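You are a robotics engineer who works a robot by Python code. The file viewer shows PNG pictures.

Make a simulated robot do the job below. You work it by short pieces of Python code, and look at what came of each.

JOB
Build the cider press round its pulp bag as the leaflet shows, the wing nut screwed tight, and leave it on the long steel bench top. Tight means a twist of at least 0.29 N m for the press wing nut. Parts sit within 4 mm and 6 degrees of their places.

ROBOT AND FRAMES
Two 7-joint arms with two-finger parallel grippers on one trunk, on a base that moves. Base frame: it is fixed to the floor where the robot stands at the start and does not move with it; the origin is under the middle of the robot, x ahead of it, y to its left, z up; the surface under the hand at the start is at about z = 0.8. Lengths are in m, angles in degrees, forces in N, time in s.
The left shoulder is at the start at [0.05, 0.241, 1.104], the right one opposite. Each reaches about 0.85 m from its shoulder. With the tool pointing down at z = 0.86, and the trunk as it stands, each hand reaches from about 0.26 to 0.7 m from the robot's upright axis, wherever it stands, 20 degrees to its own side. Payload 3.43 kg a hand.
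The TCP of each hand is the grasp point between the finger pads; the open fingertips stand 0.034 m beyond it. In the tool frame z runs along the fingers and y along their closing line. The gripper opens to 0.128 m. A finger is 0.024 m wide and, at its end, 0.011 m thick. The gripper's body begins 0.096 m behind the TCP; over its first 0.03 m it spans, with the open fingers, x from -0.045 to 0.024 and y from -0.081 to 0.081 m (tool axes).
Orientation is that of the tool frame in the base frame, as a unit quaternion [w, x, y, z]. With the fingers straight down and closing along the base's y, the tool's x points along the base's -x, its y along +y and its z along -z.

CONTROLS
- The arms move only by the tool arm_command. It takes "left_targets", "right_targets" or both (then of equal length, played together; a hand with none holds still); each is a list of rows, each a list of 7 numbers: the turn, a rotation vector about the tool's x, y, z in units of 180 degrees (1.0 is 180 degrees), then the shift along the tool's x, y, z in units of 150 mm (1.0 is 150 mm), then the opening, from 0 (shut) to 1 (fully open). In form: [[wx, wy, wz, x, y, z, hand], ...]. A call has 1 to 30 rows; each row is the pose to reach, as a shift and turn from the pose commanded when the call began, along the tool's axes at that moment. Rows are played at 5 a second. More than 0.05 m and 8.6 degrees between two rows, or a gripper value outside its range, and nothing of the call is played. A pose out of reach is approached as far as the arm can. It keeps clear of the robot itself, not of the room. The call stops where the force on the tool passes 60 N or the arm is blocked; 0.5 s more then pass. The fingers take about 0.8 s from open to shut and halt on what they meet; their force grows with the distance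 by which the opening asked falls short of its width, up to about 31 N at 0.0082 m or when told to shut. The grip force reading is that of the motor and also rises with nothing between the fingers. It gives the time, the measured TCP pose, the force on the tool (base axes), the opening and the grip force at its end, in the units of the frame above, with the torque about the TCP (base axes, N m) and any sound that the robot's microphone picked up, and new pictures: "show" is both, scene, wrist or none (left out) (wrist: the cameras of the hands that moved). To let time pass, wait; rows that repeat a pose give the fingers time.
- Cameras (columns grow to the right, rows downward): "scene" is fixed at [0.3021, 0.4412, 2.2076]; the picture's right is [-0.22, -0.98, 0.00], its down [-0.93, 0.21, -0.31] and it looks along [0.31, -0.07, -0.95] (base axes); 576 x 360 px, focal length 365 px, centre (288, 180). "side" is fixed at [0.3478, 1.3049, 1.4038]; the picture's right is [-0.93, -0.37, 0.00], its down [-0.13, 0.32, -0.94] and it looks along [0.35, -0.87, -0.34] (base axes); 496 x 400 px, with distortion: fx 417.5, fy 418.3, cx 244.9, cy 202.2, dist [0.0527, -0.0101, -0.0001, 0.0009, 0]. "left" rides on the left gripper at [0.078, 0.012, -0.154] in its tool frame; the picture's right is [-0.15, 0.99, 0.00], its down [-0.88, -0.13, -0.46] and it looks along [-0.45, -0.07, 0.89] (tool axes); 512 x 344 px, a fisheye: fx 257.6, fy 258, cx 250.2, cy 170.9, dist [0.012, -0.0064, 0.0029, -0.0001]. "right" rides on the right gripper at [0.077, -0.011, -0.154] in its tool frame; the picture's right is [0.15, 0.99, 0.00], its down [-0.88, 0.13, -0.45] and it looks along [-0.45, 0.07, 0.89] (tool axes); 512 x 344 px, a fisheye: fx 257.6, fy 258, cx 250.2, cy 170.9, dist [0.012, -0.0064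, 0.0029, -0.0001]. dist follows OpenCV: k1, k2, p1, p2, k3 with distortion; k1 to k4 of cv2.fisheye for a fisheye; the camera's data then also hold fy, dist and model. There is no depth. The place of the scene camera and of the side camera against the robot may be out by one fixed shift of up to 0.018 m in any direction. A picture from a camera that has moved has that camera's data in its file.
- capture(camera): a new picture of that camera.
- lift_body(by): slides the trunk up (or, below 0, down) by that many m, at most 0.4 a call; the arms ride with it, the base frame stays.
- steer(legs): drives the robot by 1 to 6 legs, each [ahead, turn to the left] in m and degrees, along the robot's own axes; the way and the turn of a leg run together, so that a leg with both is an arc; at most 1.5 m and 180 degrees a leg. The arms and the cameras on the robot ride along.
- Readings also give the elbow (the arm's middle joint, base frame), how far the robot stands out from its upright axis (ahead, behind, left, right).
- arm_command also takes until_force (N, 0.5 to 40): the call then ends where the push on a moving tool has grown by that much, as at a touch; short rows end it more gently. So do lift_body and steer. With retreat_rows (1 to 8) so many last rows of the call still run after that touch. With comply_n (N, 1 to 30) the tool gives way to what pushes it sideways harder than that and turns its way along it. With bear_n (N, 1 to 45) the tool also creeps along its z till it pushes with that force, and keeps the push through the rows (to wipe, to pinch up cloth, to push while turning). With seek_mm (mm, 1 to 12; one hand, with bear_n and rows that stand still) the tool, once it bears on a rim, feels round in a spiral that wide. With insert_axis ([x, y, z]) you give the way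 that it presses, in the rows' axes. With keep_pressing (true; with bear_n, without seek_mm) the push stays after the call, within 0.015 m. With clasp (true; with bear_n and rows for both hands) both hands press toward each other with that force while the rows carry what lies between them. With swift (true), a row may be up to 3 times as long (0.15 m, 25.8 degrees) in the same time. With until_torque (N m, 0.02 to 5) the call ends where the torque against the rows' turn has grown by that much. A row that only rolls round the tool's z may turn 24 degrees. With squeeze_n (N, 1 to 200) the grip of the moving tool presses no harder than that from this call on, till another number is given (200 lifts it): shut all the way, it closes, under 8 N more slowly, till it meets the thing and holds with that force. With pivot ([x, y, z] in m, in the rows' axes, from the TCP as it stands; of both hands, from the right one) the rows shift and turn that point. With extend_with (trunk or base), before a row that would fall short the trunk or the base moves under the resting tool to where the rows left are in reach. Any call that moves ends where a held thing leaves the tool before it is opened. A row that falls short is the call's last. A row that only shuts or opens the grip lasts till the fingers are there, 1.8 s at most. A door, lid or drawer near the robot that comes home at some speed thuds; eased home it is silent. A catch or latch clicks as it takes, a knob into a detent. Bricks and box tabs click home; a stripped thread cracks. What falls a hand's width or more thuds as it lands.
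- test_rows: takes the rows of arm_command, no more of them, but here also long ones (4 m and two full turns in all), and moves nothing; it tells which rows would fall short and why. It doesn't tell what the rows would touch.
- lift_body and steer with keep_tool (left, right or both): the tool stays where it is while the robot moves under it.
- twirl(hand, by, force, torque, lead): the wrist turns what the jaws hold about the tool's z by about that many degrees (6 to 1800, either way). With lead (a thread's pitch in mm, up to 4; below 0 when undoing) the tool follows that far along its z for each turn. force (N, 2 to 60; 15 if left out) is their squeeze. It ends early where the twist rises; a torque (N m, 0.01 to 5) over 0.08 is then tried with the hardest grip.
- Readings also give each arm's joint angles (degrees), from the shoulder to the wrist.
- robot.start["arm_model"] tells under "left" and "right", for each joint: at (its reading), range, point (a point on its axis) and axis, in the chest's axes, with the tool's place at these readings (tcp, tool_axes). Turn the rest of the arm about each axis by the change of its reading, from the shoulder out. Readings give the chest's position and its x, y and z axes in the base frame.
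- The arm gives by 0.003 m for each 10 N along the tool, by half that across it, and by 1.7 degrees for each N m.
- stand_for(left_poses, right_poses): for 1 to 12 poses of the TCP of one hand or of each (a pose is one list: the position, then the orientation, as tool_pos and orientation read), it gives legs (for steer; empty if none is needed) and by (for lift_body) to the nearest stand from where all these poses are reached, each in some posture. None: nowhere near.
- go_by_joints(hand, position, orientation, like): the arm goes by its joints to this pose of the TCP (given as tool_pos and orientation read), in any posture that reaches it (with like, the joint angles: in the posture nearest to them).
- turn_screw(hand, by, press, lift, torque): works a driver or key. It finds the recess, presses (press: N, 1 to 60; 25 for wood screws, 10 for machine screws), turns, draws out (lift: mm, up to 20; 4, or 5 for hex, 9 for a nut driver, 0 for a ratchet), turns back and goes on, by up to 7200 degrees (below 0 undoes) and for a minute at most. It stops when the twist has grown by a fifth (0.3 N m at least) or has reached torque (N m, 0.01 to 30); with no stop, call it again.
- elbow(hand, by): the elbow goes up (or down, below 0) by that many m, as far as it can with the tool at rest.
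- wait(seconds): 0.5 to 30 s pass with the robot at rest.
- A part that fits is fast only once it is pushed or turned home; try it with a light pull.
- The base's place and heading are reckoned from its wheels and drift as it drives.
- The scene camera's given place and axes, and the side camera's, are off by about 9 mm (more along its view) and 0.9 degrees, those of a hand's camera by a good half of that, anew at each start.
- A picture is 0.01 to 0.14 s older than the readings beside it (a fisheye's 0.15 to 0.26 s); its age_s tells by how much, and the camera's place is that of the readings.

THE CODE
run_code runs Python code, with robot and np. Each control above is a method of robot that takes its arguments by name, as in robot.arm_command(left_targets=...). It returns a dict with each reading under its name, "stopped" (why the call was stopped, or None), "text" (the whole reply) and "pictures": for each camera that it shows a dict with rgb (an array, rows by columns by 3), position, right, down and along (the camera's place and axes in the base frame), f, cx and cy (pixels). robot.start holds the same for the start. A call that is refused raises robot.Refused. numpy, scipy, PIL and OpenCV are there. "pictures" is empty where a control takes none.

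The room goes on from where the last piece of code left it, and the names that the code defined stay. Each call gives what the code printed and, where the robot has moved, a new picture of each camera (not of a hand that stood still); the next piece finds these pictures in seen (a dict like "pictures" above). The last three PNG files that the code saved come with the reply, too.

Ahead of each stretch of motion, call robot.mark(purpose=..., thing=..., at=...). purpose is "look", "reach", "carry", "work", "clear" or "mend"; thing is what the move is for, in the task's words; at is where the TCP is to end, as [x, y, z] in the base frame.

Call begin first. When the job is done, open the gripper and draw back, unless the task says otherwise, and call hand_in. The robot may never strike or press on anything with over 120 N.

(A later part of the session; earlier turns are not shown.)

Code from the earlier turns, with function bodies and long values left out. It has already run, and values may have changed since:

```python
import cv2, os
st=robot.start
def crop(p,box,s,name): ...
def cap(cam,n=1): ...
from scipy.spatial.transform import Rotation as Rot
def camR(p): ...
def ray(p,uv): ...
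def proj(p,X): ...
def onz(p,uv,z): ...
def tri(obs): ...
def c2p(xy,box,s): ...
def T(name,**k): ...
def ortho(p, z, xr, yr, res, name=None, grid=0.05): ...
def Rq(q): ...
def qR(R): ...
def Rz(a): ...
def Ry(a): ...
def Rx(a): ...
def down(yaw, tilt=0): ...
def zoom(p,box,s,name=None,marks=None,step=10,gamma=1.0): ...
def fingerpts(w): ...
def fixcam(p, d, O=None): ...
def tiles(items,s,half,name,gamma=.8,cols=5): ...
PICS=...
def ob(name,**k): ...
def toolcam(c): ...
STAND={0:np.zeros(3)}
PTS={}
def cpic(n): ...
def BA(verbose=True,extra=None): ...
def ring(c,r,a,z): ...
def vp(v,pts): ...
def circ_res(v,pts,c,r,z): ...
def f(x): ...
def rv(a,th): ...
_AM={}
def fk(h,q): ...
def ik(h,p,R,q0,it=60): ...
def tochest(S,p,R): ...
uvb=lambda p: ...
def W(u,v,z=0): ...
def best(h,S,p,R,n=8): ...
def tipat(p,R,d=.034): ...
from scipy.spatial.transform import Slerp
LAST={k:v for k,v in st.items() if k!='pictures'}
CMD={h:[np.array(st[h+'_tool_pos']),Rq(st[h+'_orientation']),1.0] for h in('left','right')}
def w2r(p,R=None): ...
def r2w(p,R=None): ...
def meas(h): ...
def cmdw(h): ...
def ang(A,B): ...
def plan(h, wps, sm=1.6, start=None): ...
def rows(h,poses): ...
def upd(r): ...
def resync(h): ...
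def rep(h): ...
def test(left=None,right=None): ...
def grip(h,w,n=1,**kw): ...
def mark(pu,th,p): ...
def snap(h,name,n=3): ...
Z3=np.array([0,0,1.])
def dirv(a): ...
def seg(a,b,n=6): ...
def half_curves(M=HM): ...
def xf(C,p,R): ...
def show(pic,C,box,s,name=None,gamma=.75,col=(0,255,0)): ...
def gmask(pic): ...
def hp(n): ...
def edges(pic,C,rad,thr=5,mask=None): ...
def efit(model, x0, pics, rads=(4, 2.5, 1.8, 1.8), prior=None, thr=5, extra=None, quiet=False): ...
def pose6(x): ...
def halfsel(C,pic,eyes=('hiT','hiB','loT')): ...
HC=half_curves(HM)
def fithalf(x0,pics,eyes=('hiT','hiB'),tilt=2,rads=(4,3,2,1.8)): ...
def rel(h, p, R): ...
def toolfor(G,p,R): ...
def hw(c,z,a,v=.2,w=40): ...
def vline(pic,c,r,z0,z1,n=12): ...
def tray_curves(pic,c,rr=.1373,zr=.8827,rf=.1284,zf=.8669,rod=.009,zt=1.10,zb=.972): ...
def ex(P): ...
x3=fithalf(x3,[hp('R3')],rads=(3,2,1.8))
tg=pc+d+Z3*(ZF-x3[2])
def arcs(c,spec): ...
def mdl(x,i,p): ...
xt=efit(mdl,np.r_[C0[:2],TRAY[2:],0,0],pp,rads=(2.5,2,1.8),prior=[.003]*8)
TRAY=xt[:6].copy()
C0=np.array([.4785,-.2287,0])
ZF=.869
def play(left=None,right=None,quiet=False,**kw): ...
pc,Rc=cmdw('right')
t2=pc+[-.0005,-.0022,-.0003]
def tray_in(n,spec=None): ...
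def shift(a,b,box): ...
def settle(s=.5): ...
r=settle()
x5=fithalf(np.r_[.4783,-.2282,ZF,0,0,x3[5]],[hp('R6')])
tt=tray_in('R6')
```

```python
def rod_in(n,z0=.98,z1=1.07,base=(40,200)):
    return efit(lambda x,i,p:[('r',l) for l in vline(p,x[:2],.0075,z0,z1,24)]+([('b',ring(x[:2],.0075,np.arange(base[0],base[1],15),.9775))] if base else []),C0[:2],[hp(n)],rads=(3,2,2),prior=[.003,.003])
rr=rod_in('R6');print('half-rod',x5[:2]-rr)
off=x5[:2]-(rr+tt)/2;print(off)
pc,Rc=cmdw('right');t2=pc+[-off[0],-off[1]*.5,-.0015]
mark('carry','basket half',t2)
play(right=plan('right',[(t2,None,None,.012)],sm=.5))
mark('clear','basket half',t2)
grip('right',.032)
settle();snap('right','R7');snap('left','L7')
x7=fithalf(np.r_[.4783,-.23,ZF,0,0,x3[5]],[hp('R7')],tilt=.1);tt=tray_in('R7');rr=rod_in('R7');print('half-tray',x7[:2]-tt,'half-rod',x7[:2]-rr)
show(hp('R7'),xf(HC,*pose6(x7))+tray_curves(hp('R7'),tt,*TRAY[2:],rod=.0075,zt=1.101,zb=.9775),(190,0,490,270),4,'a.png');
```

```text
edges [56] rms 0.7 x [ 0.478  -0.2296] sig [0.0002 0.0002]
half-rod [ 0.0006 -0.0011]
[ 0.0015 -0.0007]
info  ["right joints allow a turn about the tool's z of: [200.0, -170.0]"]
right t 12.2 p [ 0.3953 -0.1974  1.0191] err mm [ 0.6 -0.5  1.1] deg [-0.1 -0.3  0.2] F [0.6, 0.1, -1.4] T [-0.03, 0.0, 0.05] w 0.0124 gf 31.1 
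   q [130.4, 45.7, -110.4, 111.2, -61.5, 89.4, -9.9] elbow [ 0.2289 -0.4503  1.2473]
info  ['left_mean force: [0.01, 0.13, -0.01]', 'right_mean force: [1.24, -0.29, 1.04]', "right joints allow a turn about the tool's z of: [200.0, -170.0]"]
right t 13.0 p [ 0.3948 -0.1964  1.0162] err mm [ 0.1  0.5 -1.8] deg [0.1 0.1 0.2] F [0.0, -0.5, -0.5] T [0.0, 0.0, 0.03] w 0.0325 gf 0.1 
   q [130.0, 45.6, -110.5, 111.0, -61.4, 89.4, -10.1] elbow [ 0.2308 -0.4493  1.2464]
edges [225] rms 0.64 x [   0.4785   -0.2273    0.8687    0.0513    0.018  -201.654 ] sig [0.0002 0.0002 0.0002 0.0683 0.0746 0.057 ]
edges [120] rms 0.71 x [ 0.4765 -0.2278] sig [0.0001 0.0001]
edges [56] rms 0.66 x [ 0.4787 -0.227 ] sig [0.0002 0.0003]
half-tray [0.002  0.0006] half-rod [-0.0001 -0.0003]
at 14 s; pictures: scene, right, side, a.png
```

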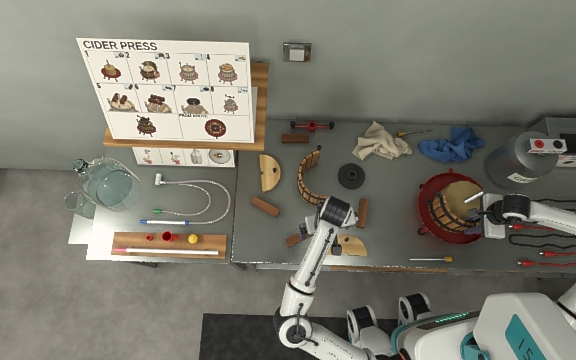

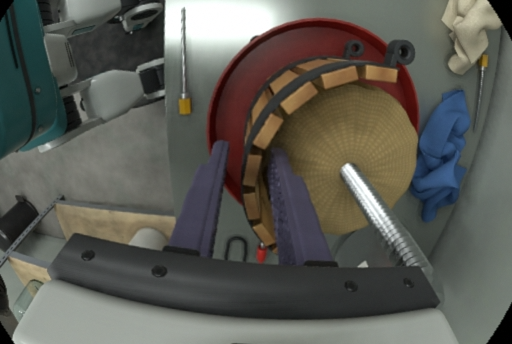

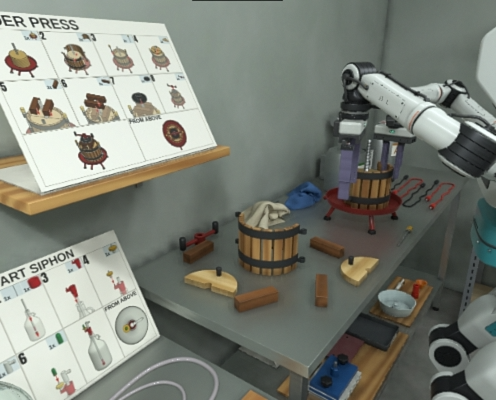

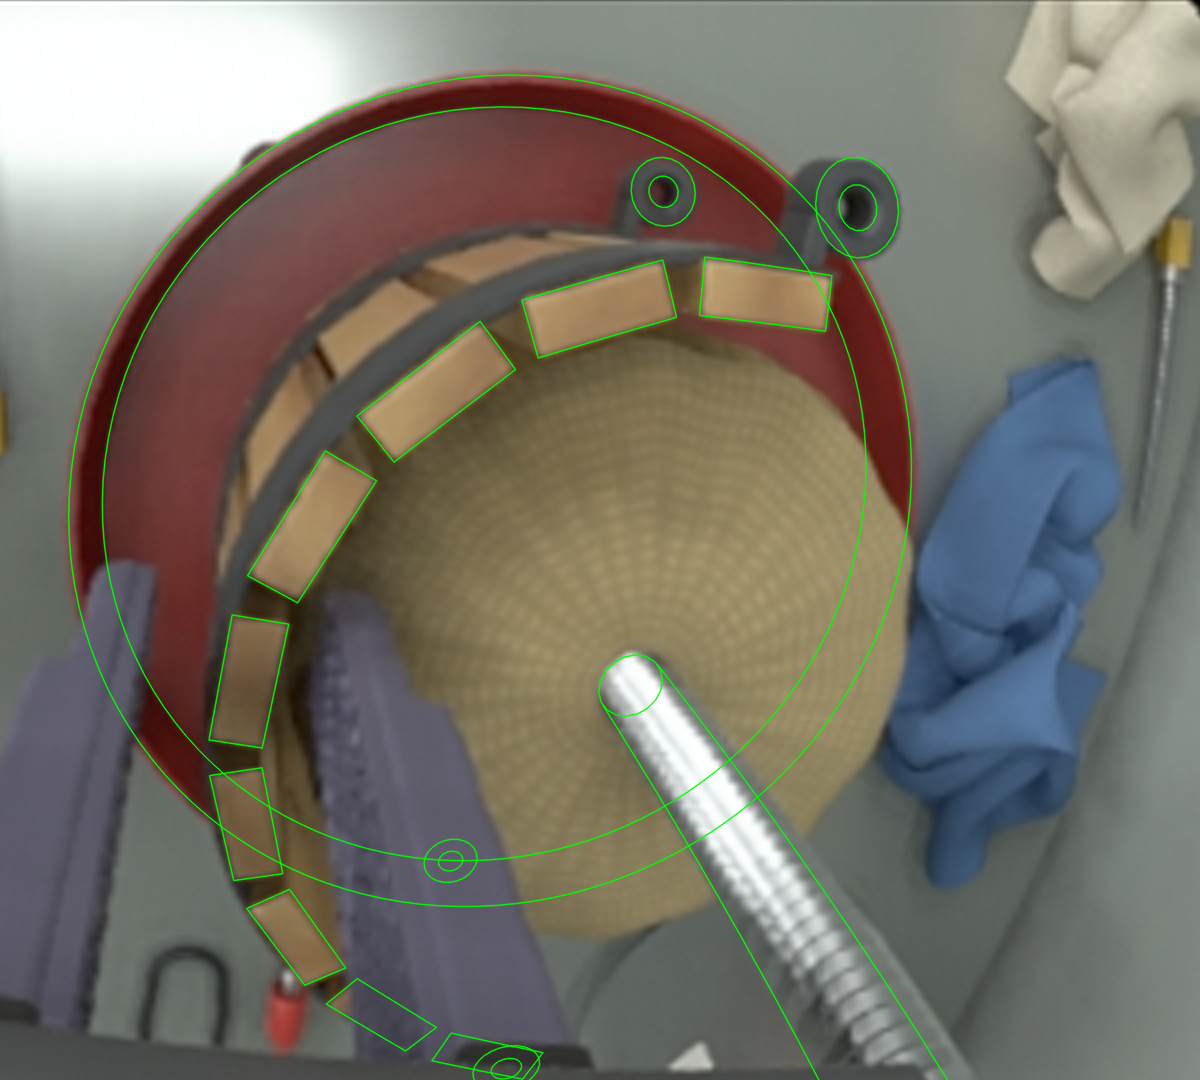

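```python
H1=np.array([.4788,-.2283,ZF,0,0,-201.65])
def sim(h,S,q,poses,n=12,show=True):
    p0,R0_=fk(h,q)[:2];Z=Rz(S[2]);o=np.array([S[0],S[1],S[3]]);rg=_AM[h][5];mid=rg.mean(1)
    for p,R in poses:
        pc,Rc=tochest(S,p,R);sl=Slerp([0,1],Rot.from_matrix([R0_,Rc]));worst=0;mg=999
        for s in np.linspace(0,1,n+1)[1:]:
            q=q-np.clip(((q-mid)/(rg[:,1]-mid))**9*6,-3,3)
            q,e=ik(h,p0+s*(pc-p0),sl(s).as_matrix(),q);worst=max(worst,e);mg=min(mg,np.min(np.minimum(q-rg[:,0],rg[:,1]-q)))
        p0,R0_=pc,Rc
        if show: print('  q',q.round(),'err %.4f margin %.0f'%(worst,mg),'elbow',(Z@fk(h,q)[2][3]+o).round(3))
    return q
S1=(0.055,0,-65,1.1035)
eR=np.r_[(C0+.106*dirv(-111.6))[:2],0];eL=np.r_[(C0+.106*dirv(68.4))[:2],0]
Rp=down(-102.5,-45)
q=ik('right',*tochest(S1,tipat((.3063,-.1748,.808),Rp),Rp),[72,6,-88,86,-66,70,-71])[0];print(q)
for yaw in(-45,-30,-15):
    print(yaw);Ri=down(yaw,45)
    sim('right',S1,q,[((.3,-.25,1.0),down(-90,0)),(tipat(eR+Z3*1.17,Ri),Ri),(tipat(eR+Z3*1.015,Ri),Ri)])
Rp=down(77.5,45)
q=ik('right',*tochest(S1,tipat((.3063,-.1748,.808),Rp),Rp),[76,6,-93,86,-61,67,107])[0];print(q)
for yaw in(160,200):
    print(yaw);Ri=down(yaw,-45)
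    sim('right',S1,q,[((.3,-.25,1.0),down(130,0)),(tipat(eR+Z3*1.17,Ri),Ri),(tipat(eR+Z3*1.015,Ri),Ri)])
```

```text
[ 72.3105   6.1359 -87.9035  86.4371 -65.8026  70.1652 -70.3587]
-45
  q [110.  -7. -85.  86. -70.  93. -60.] err 0.0000 margin 16 elbow [ 0.031 -0.381  1.211]
  q [ 132.  -13.  -83.   72.  -92.   83. -110.] err 0.0000 margin 9 elbow [ 0.032 -0.307  1.304]
  q [ 122.  -13.  -96.   90. -105.   73.  -90.] err 0.0000 margin 10 elbow [ 0.047 -0.339  1.258]
-30
  q [110.  -7. -85.  86. -70.  93. -60.] err 0.0000 margin 16 elbow [ 0.031 -0.381  1.211]
  q [ 126.   -6.  -79.   79.  -93.   77. -123.] err 0.0000 margin 14 elbow [ 0.008 -0.349  1.286]
  q [ 115.   -4.  -93.   96. -109.   67. -105.] err 0.0000 margin 18 elbow [ 0.015 -0.382  1.233]
-15
  q [110.  -7. -85.  86. -70.  93. -60.] err 0.0000 margin 16 elbow [ 0.031 -0.381  1.211]
  q [ 119.   -1.  -74.   81.  -91.   73. -140.] err 0.0000 margin 15 elbow [-0.008 -0.381  1.258]
  q [ 107.    3.  -88.   98. -108.   61. -125.] err 0.0000 margin 23 elbow [-0.013 -0.414  1.195]
[ 76.2567   6.1149 -92.6312  86.4143 -60.8797  66.5561 107.664 ]
160
  q [110.  -7. -85.  86. -70.  93.  80.] err 0.0000 margin 16 elbow [ 0.031 -0.381  1.211]
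  q [122.  -2. -77.  81. -91.  73.  46.] err 0.0000 margin 16 elbow [-0.006 -0.37   1.272]
  q [ 111.    1.  -90.   98. -108.   62.   63.] err 0.0000 margin 22 elbow [-0.005 -0.403  1.213]
200
  q [110.  -7. -85.  86. -70.  93.  80.] err 0.0000 margin 16 elbow [ 0.031 -0.381  1.211]
  q [107.  -1. -63.  65. -75.  77. -12.] err 0.0001 margin 17 elbow [ 0.004 -0.402  1.204]
  q [ 91.   6. -73.  83. -85.  63.  -8.] err 0.0000 margin 23 elbow [-0.024 -0.434  1.117]
at 14 s; pictures: none, as the robot has not moved
```

```python
pc,Rc=cmdw('right')
plR=plan('right',[(pc+Z3*.045,None,None,.12),((.338,-.255,1.05),down(-105),.045,.15)])
plL=plan('left',[((.60,.285,1.04),down(-6),.04,.15)])
test(left=plL,right=plR)
def arc(s,a,f=1):
    th=np.radians(a*f);Rr=s/np.radians(a);return (Rr*np.sin(th),Rr*(1-np.cos(th)),a*f,1.1035)
for h,pl in(('left',plL),('right',plR)):
    q=sim(h,(0,0,0,1.1035),np.array(LAST[h+'_joint angles']),[pl[-1][:2]])
    for f in(.33,.66,1): q=sim(h,arc(.065,-65,f),q,[pl[-1][:2]])
print(arc(.065,-65))
```

```text
7 rows: every row is in reach
  q [ 113.   26. -104.   45.  107. -101.   13.] err 0.0000 margin 5 elbow [0.316 0.36  1.21 ]
  q [ 129.   69. -110.   83.  101. -108.   28.] err 0.0000 margin 7 elbow [0.355 0.429 1.179]
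  q [ 168.   77. -145.   65.   98. -113.   18.] err 0.1369 margin 2 elbow [0.468 0.324 1.181]
  q [ 168.   66. -145.    4.  133. -113.  -28.] err 0.4306 margin 2 elbow [0.563 0.101 1.234]
  q [ 137.   60. -108.  120.  -58.   99.  -16.] err 0.0001 margin 16 elbow [ 0.172 -0.499  1.227]
  q [ 129.   33. -103.  105.  -57.   91.  -27.] err 0.0002 margin 17 elbow [ 0.124 -0.465  1.27 ]
  q [125.   8. -97.  88. -55.  89. -39.] err 0.0000 margin 24 elbow [ 0.084 -0.416  1.278]
  q [125. -17. -91.  70. -55.  91. -53.] err 0.0000 margin 6 elbow [ 0.053 -0.351  1.27 ]
(np.float64(0.05192761113704147), np.float64(-0.03308153677018509), -65, 1.1035)
at 14 s; pictures: scene, side
```

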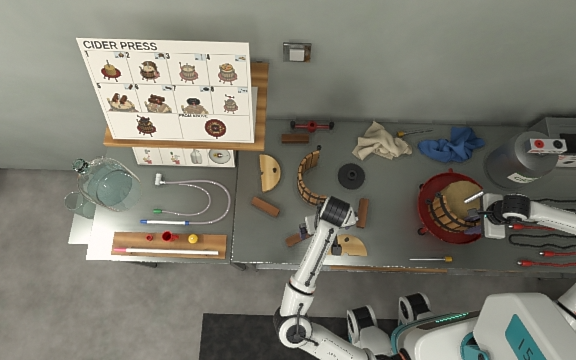

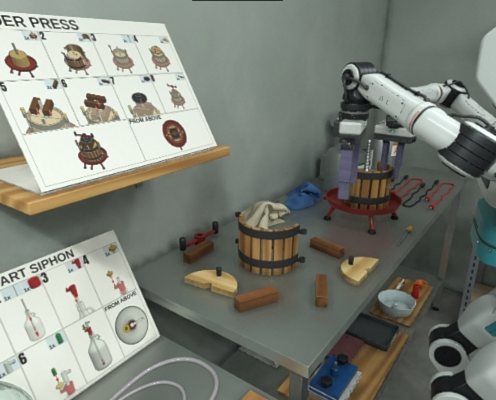

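```python
mark('clear','basket half',plR[-1][0])
play(left=plL,right=plR)
def swivel(h,S,p,R,q0):
    # walk the self-motion both ways; list feasible postures
    pc,Rc=tochest(S,p,R);q,e=ik(h,pc,Rc,q0);rg=_AM[h][5];out=[]
    if e>1e-3: return out
    for sg in(1,-1):
        qq=q.copy();prev=None
        for k in range(80):
            t,_,ps,ax=fk(h,qq);J=np.vstack([np.cross(ax,t-ps).T,ax.T]);n=np.linalg.svd(J)[2][-1]
            n=n*(sg if prev is None else np.sign(n@prev));prev=n
            q2,e=ik(h,pc,Rc,qq+n*6)
            if e>5e-4 or np.abs(q2-qq).max()<1: break
            qq=q2;el=Rz(S[2])@fk(h,qq)[2][3]+np.array([S[0],S[1],S[3]]);m=np.min(np.minimum(qq-rg[:,0],rg[:,1]-qq))
            out.append((sg*(k+1),qq.round(),m,el))
    return sorted(out,key=lambda o:o[0])
S1=arc(.07,-45)[:3]+(1.2135,)
for p,R in(((.60,.285,1.04),down(-6)),((.707,.306,.949),down(-6)),((.69,-.18,1.056),down(-100))):
    print(p)
    for o in swivel('left',S1,p,R,[90,80,-70,80,100,-100,0])[::4]: print('  ',o[1],'m %.0f'%o[2],o[3].round(3))
```

```text
info  ["left joints allow a turn about the tool's z of: [180.0, -160.0]", "right joints allow a turn about the tool's z of: [200.0, -160.0]"]
left t 16.3 p [0.6001 0.2845 1.0397] err mm [ 0.1 -0.5 -0.3] deg [-0.  -0.1  0.2] F [0.2, 0.0, 0.7] T [-0.03, -0.04, 0.01] w 0.0404 gf 0.1 
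   q [111.9, 26.6, -101.6, 46.1, 105.3, -102.3, 13.4] elbow [0.3143 0.3638 1.2051]
right t 16.3 p [ 0.3394 -0.2561  1.0498] err mm [ 1.4 -1.1 -0.2] deg [ 0.3 -0.5  0. ] F [0.2, 0.5, -1.2] T [-0.03, -0.02, 0.02] w 0.0449 gf 0.1 
   q [137.4, 60.0, -107.5, 119.8, -58.3, 99.3, -16.3] elbow [ 0.1702 -0.5     1.2245]
(0.6, 0.285, 1.04)
   [ 110.  125.  -86.  111.   86. -113.   24.] m 2 [0.35  0.404 1.16 ]
   [  94.  126.  -80.  111.   93. -103.   24.] m 12 [0.337 0.412 1.205]
   [ 71. 130. -72. 111. 102. -89.  22.] m 17 [0.325 0.408 1.278]
   [ 54. 134. -68. 111. 111. -77.  18.] m 13 [0.324 0.388 1.338]
   [ 38. 139. -66. 111. 122. -65.  12.] m 8 [0.332 0.355 1.393]
   [ 23. 144. -66. 111. 134. -55.   3.] m 3 [0.347 0.311 1.436]
(0.707, 0.306, 0.949)
   [ 155.  121. -122.   84.   57. -113.    4.] m 2 [0.428 0.34  1.079]
   [ 138.  116. -117.   84.   69. -104.    9.] m 11 [0.42  0.364 1.118]
   [ 119.  113. -110.   84.   78.  -96.   11.] m 19 [0.416 0.377 1.157]
   [ 100.  111. -101.   84.   86.  -89.   12.] m 26 [0.416 0.382 1.193]
   [ 81. 110. -90.  84.  94. -82.  12.] m 33 [0.419 0.381 1.226]
   [ 58. 111. -78.  84. 104. -73.  11.] m 36 [0.425 0.372 1.267]
   [ 39. 113. -69.  84. 113. -66.   9.] m 34 [0.434 0.358 1.299]
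   [ 21. 116. -62.  84. 124. -59.   4.] m 31 [0.446 0.336 1.331]
   [  5. 121. -58.  84. 138. -52.  -3.] m 26 [0.461 0.305 1.358]
   [ -8. 125. -57.  84. 154. -47. -13.] m 10 [0.478 0.27  1.377]
(0.69, -0.18, 1.056)
   [ 127.   34. -144.   72.  130.  -74.  -38.] m 3 [0.54  0.071 1.36 ]
   [ 120.   40. -128.   72.  117.  -82.  -33.] m 19 [0.557 0.087 1.327]
   [ 111.   44. -111.   72.  106.  -89.  -30.] m 26 [0.569 0.095 1.292]
   [101.  46. -94.  72.  96. -96. -29.] m 19 [0.576 0.096 1.256]
   [  88.   45.  -72.   72.   83. -106.  -29.] m 9 [0.579 0.088 1.212]
   [  79.   41.  -56.   72.   73. -113.  -30.] m 2 [0.576 0.075 1.18 ]
at 16 s; pictures: scene, right, left, side
```

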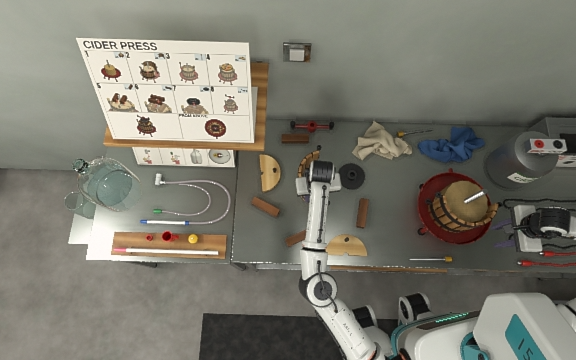

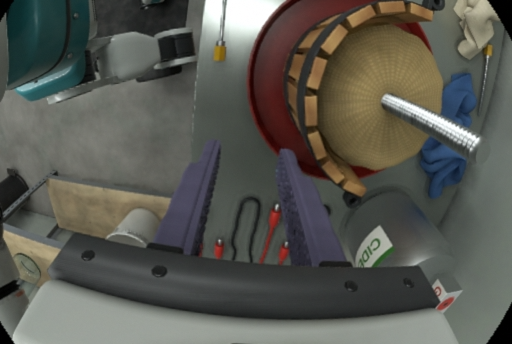

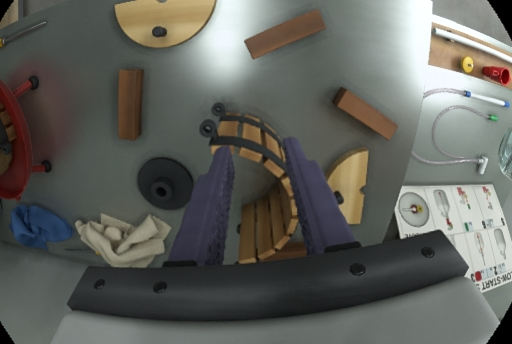

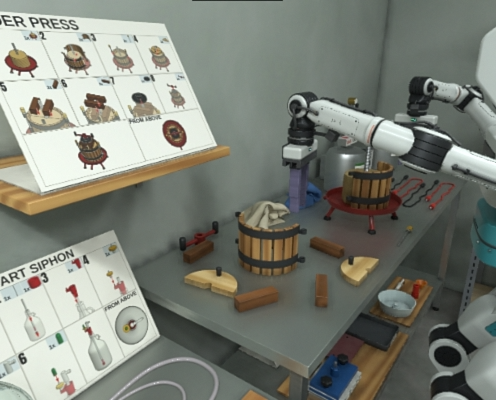

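```python
mark('reach','basket half',(.707,.306,.949))
r=robot.lift_body(by=.11,keep_tool='both');upd(r);print(r['stopped'],r['chest position'],r['stands out'],r['trunk travel left (down, up)'])
rep('left');rep('right')
snap('left','L8');snap('right','R8');snap('scene','sc8',6);snap('side','sd8',6)
zoom(hp('L8'),(0,0,260,270),5,'a.png',gamma=.75);zoom(hp('L8'),(200,0,460,270),5,'b.png',gamma=.75)
show(hp('R8'),xf(HC,*pose6(H1))+tray_curves(hp('R8'),C0,*TRAY[2:],rod=.0075,zt=1.101,zb=.9775),(200,0,500,240),5,'c.png');
```

```text
None [0.0002, 0.0006, 1.2116] [0.646, 0.28, 0.454, 0.577] [-0.385, 0.016]
left t 18.6 p [0.6001 0.2844 1.0392] err mm [ 0.1 -0.6 -0.8] deg [ 0.1 -0.   0.2] F [-0.3, 0.6, 0.4] T [0.02, -0.02, 0.0] w 0.0404 gf 0.0 
   q [103.1, 32.0, -103.6, 57.3, 102.8, -90.5, 18.3] elbow [0.3179 0.3878 1.2668]
right t 18.6 p [ 0.3394 -0.256   1.0494] err mm [ 1.4 -1.  -0.6] deg [ 0.1 -0.1  0. ] F [-0.7, -0.4, 0.3] T [0.01, 0.03, -0.01] w 0.0449 gf 0.0 
   q [127.5, 63.6, -116.0, 129.3, -72.6, 86.4, -13.7] elbow [ 0.1756 -0.5115  1.2957]
at 19 s; pictures: scene, side, a.png, b.png, c.png
```

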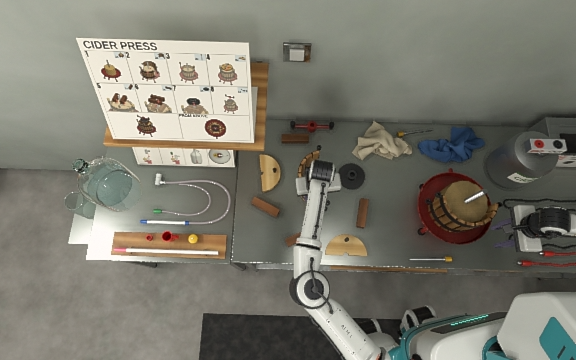

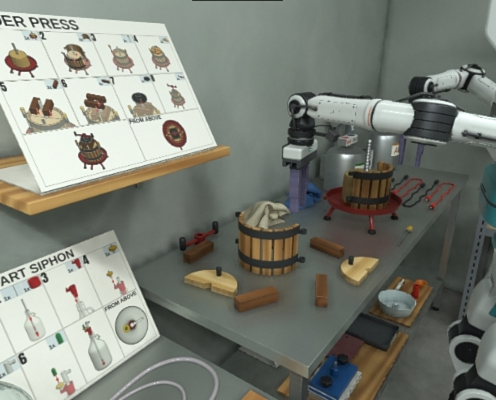

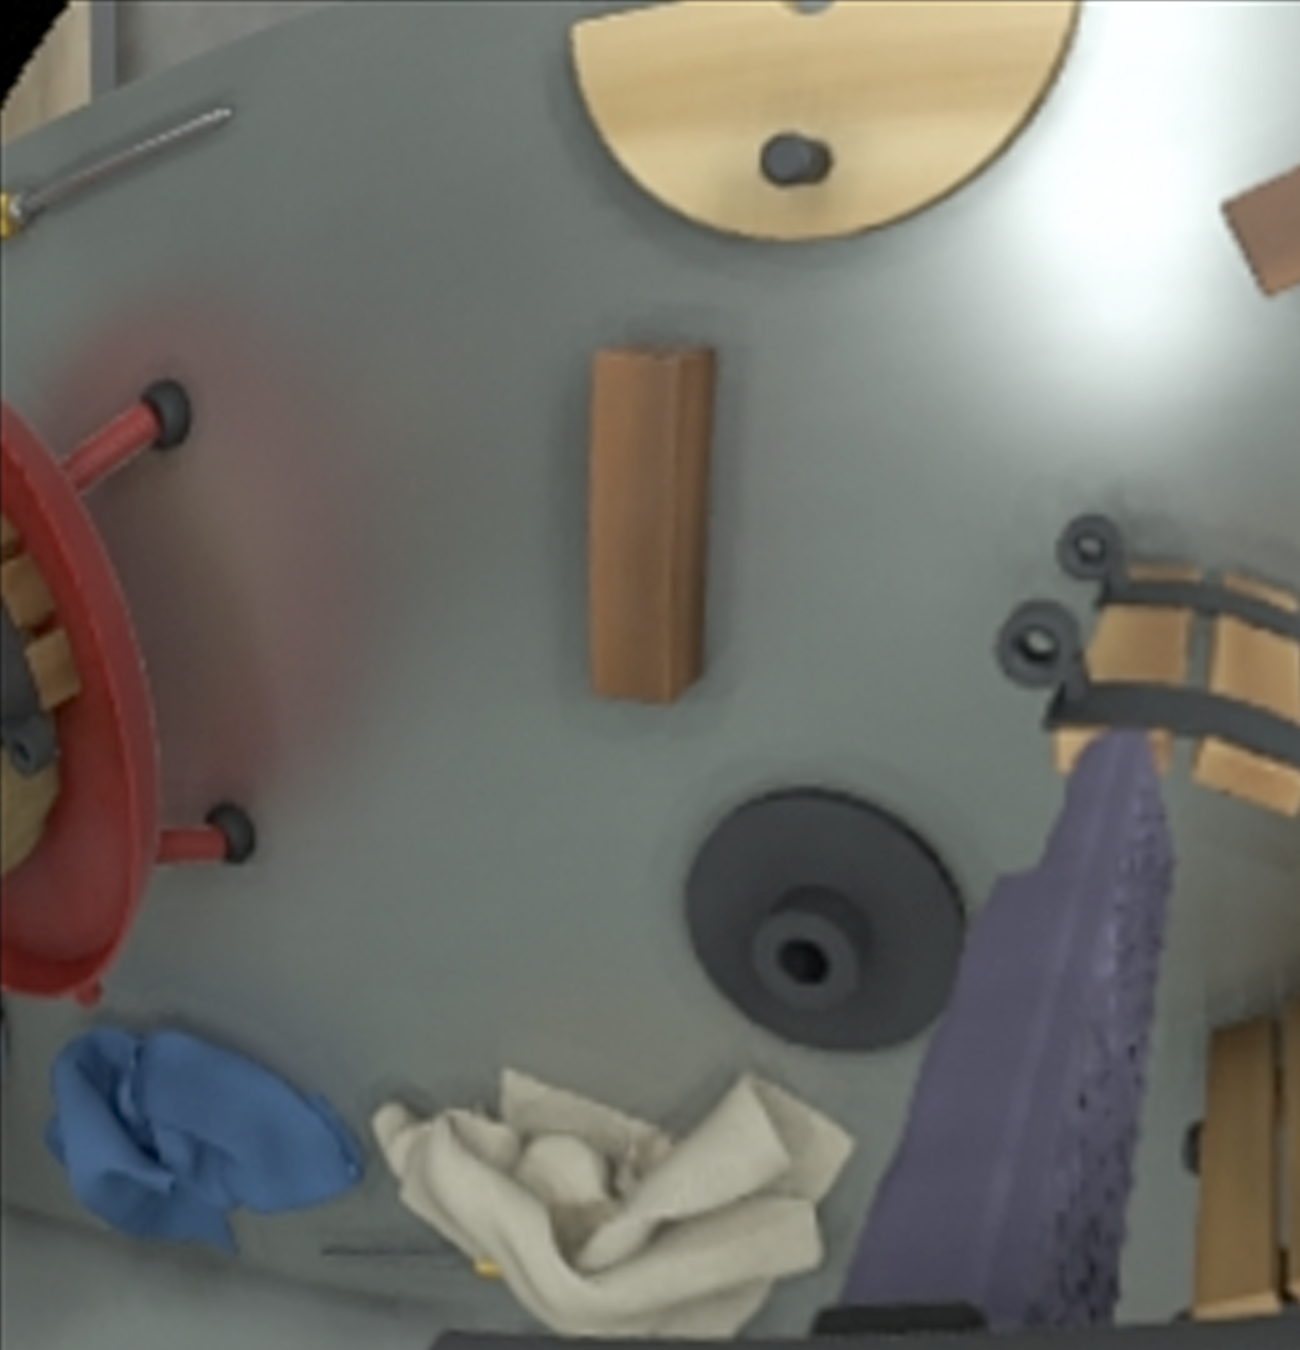

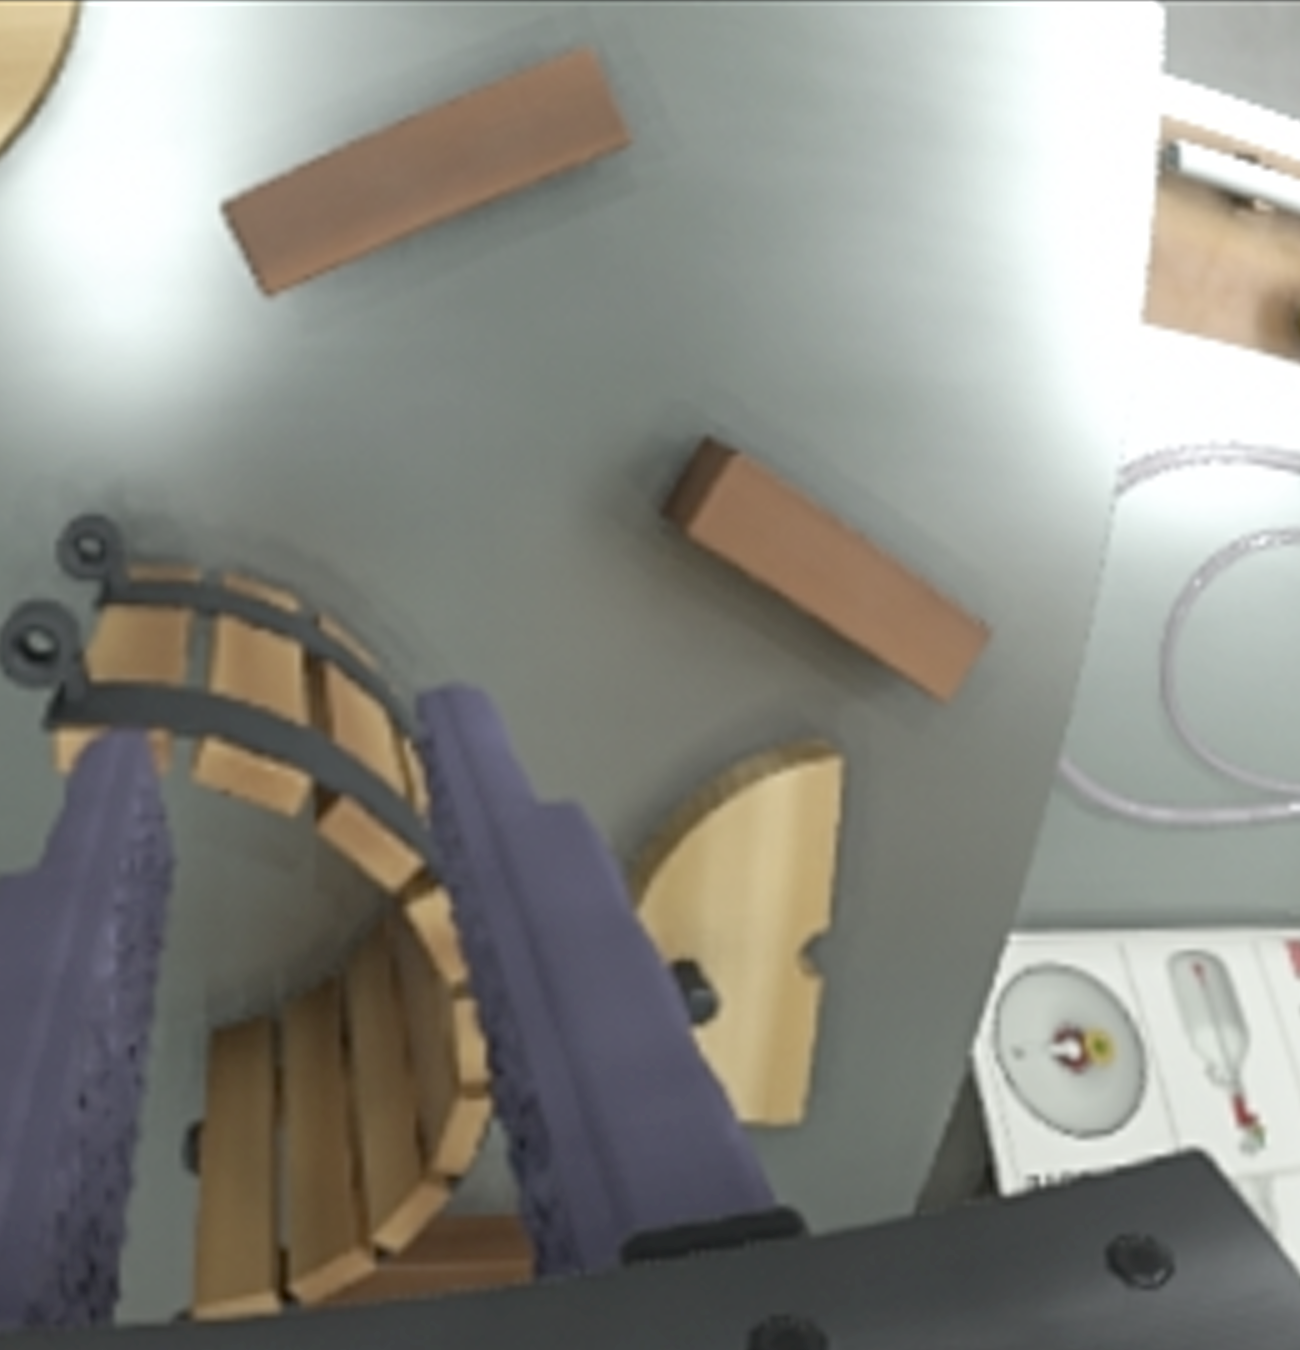

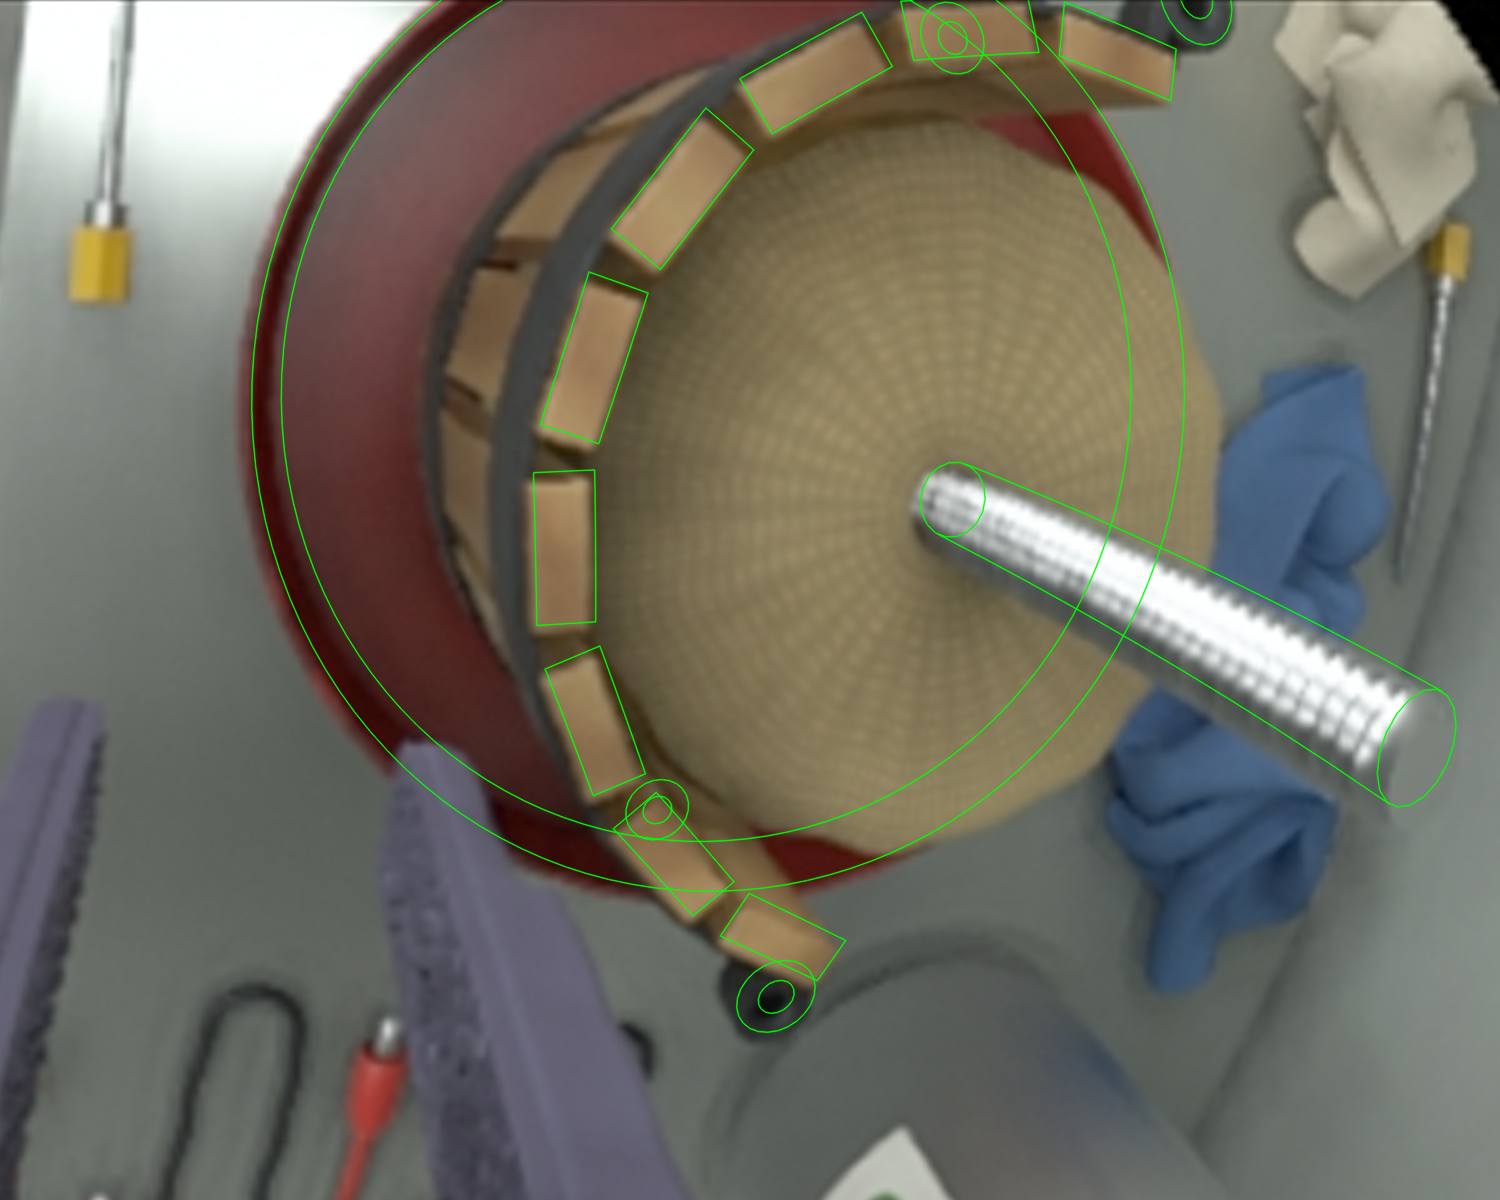

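```python
mark('reach','basket half',(.707,.306,.949))
r=robot.steer(legs=[[.07,-45]],keep_tool='both');upd(r);print(r['text'])
STAND[1]=np.zeros(3);CUR=1
rep('left');rep('right')
```

```text
t: 26.3
left_tool_pos: [0.5979, 0.2896, 1.0385]
left_orientation: [0.001, 0.05, 0.999, -0.001]
left_wrist_force: [-0.5, 0.1, 0.1]
left_torque: [-0.01, 0.02, 0.03]
left_gripper_width: 0.0404
left_finger_force: 0.0
left_joint angles: [114.6, 93.6, -101.9, 101.8, 91.3, -102.5, 31.2]
left_elbow: [0.3532, 0.4519, 1.2082]
right_tool_pos: [0.34, -0.2542, 1.0504]
right_orientation: [-0.001, 0.793, 0.61, -0.002]
right_wrist_force: [0.1, 0.5, 0.1]
right_torque: [-0.01, -0.01, 0.0]
right_gripper_width: 0.0449
right_finger_force: 0.0
right_joint angles: [117.2, 26.0, -106.2, 111.6, -68.3, 78.4, -23.6]
right_elbow: [0.141, -0.4711, 1.3421]
trunk travel left (down, up): [-0.385, 0.016]
robot x, y, heading: [0.0417, -0.0117, -28.4]
stands out: [0.447, 0.28, 0.602, 0.422]
chest position: [0.0431, -0.0112, 1.2138]
chest axes: [[0.8798, -0.4754, 0.0], [0.4754, 0.8798, 0.0], [0.0, 0.0, 1.0]]
stops so far: 1
stopped in leg 1: the robot was blocked (the scanner: something stands in the base's way); the commanded pose is now the measured one
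left t 26.3 p [0.5979 0.2896 1.0385] err mm [-2.1  4.6 -1.5] deg [-0.1 -0.1  0.3] F [-0.5, 0.1, 0.1] T [-0.01, 0.02, 0.03] w 0.0404 gf 0.0 
   q [114.6, 93.6, -101.9, 101.8, 91.3, -102.5, 31.2] elbow [0.3532 0.4519 1.2082]
right t 26.3 p [ 0.34   -0.2542  1.0504] err mm [2.  0.8 0.4] deg [-0.   0.3  0.1] F [0.1, 0.5, 0.1] T [-0.01, -0.01, 0.0] w 0.0449 gf 0.0 
   q [117.2, 26.0, -106.2, 111.6, -68.3, 78.4, -23.6] elbow [ 0.141  -0.4711  1.3421]
at 26 s; pictures: scene, left, side
```

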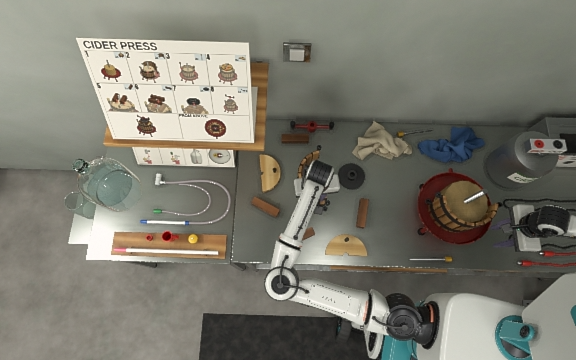

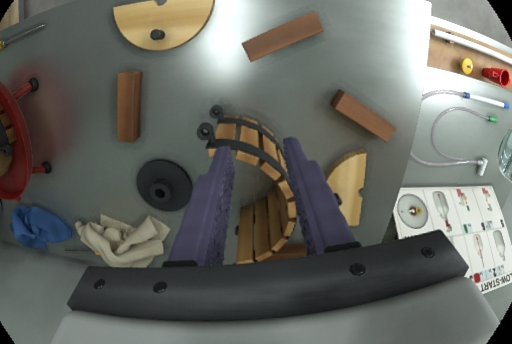

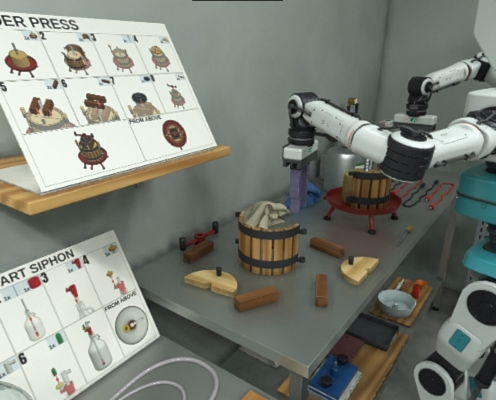

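```python
resync('left');resync('right')
Rroll=lambda R,a,ax:Rot.from_rotvec(np.array(ax)*a,degrees=True).as_matrix()@R
KP=[('H2',(.707,.306,.916),down(-6),.11),('H2behind',(.69,-.18,1.02),down(-100),.11),
('pinB',(.836,-.163,.803),down(84.2,-45),0),('pinB r5',(.836,-.163,.803),Rroll(down(84.2,-45),5,dirv(-95.8)),0),('pinB r8',(.836,-.163,.803),Rroll(down(84.2,-45),8,dirv(-95.8)),0.05),
('p1',(.46,.182,.818),down(-15),.125),('p1t',(.46,.182,.818),down(20,-15),.125),('p2',(.789,.386,.818),down(30,12),.05),
('B1',(.545,.095,.803),down(-22),.11),('B2',(.51,.348,.803),down(102),.11),('B2b',(.51,.348,.803),down(-78),.11),('B3',(.66,.45,.803),down(50),.11),('B4',(.915,.27,.803),down(77,45),0),
('nut',(.949,.192,.815),down(10,30),0),('rod',(.48,-.229,1.12),down(-50),.11)]
for hd in(-45,-55):
    print('heading',hd)
    for n,p,R,dz in KP:
        b=best('left',(.043,-.011,hd,1.1035+dz),tipat(p,R),R,n=10);print('  ',n,None if b is None else (round(b[0]),b[1],b[2].round(2)))
```

```text
heading -45
   H2 (37, array([ 64., 106., -79.,  80., 100., -78.,  12.]), array([0.42, 0.38, 1.25]))
   H2behind (29, array([ 112.,   38., -118.,   63.,  112.,  -86.,  -36.]), array([0.54, 0.08, 1.3 ]))
   pinB None
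   pinB r5 (18, array([ 74.,  45., -76.,  20., 129., -70.,  90.]), array([0.55, 0.11, 1.04]))
   pinB r8 (15, array([ 62.,  38., -21.,  17.,  82., -72.,  85.]), array([0.54, 0.09, 1.05]))
   p1 (7, array([  68.,  116., -112.,  137.,   63.,  -55.,   58.]), array([0.37, 0.41, 1.27]))
   p1t (21, array([ 16., 113., -71., 123., 105., -37.,  65.]), array([0.44, 0.35, 1.33]))
   p2 (24, array([ 118.,  101., -123.,   60.,   81.,  -72.,   37.]), array([0.44, 0.37, 1.12]))
   B1 (22, array([  89.,   95., -118.,  122.,   73.,  -65.,   54.]), array([0.46, 0.35, 1.2 ]))
   B2 (24, array([  -6.,  123.,  -82.,  113.,   -1.,   10., -117.]), array([0.45, 0.3 , 1.36]))
   B2b (24, array([ 30., 123., -99., 113., 109., -24., -59.]), array([0.38, 0.37, 1.34]))
   B3 (34, array([  67.,  107., -113.,   62.,  121.,  -56.,   39.]), array([0.41, 0.39, 1.23]))
   B4 None
   nut (47, array([ 75.,  73., -79.,  49.,  72., -59.,  36.]), array([0.53, 0.26, 1.08]))
   rod (28, array([ 134.,   29., -119.,   91.,  127.,  -86.,   45.]), array([0.49, 0.07, 1.4 ]))
heading -55
   H2 (26, array([ 79., 121., -92.,  81.,  98., -79.,   8.]), array([0.42, 0.36, 1.24]))
   H2behind (26, array([ 118.,   57., -119.,   77.,  106.,  -89.,  -30.]), array([0.57, 0.1 , 1.29]))
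   pinB (15, array([ 76.,  63., -95.,  30., 149., -69.,  91.]), array([0.58, 0.11, 1.06]))
   pinB r5 (17, array([ 76.,  69., -94.,  43., 147., -60.,  91.]), array([0.57, 0.15, 1.07]))
   pinB r8 (19, array([  84.,   64., -128.,   41.,   -2.,   52., -107.]), array([0.58, 0.12, 1.13]))
   p1 (6, array([  85.,  141., -126.,  138.,   61.,  -62.,   43.]), array([0.31, 0.39, 1.24]))
   p1t (20, array([ 18., 121., -90., 124., 119., -25.,  49.]), array([0.47, 0.28, 1.36]))
   p2 (34, array([  90.,  113., -105.,   60.,   91.,  -66.,   33.]), array([0.45, 0.34, 1.15]))
   B1 (17, array([  93.,  116., -123.,  127.,   70.,  -67.,   49.]), array([0.44, 0.35, 1.2 ]))
   B2 (7, array([  63.,  140., -121.,  110.,   98.,  -38.,  117.]), array([0.32, 0.38, 1.31]))
   B2b (10, array([  56.,  137., -121.,  110.,  104.,  -32.,  -65.]), array([0.35, 0.37, 1.33]))
   B3 (20, array([ 103.,  127., -117.,   58.,   92.,  -72.,   38.]), array([0.39, 0.37, 1.17]))
   B4 None
   nut (55, array([ 73.,  91., -86.,  57.,  79., -54.,  38.]), array([0.53, 0.25, 1.1 ]))
   rod (23, array([ 134.,   45., -116.,  101.,  120.,  -92.,   54.]), array([0.54, 0.07, 1.37]))
at 26 s; pictures: none, as the robot has not moved
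```

```python
mark('reach','basket half',(.707,.306,.949))
r=robot.steer(legs=[[0,-25]],keep_tool='both');upd(r);print(r['stopped'],r['robot x, y, heading'],r['chest position'],r['stands out'])
rep('left');rep('right')
settle();resync('left');resync('right')
snap('left','L9');snap('right','R9');
```

```text
None [0.0389, -0.0084, -54.2] [0.0433, -0.011, 1.2132] [0.439, 0.28, 0.685, 0.295]
left t 30.7 p [0.5996 0.2842 1.0398] err mm [ 1.7 -5.4  1.3] deg [-0.  -0.2 -0.5] F [-0.5, 0.5, 0.2] T [-0.03, -0.02, -0.01] w 0.0404 gf 0.0 
   q [109.9, 134.2, -81.4, 108.6, 83.3, -115.6, 19.5] elbow [0.3449 0.3848 1.1446]
right t 30.7 p [ 0.338  -0.2575  1.0514] err mm [-2.  -3.3  1. ] deg [-0.3 -0.2 -0.8] F [-0.5, -0.3, 0.5] T [0.0, -0.01, 0.0] w 0.0449 gf 0.2 
   q [112.1, -3.7, -99.6, 86.7, -67.2, 81.3, -41.7] elbow [ 0.0797 -0.4029  1.3273]
at 31 s; pictures: scene, right, left, side
```

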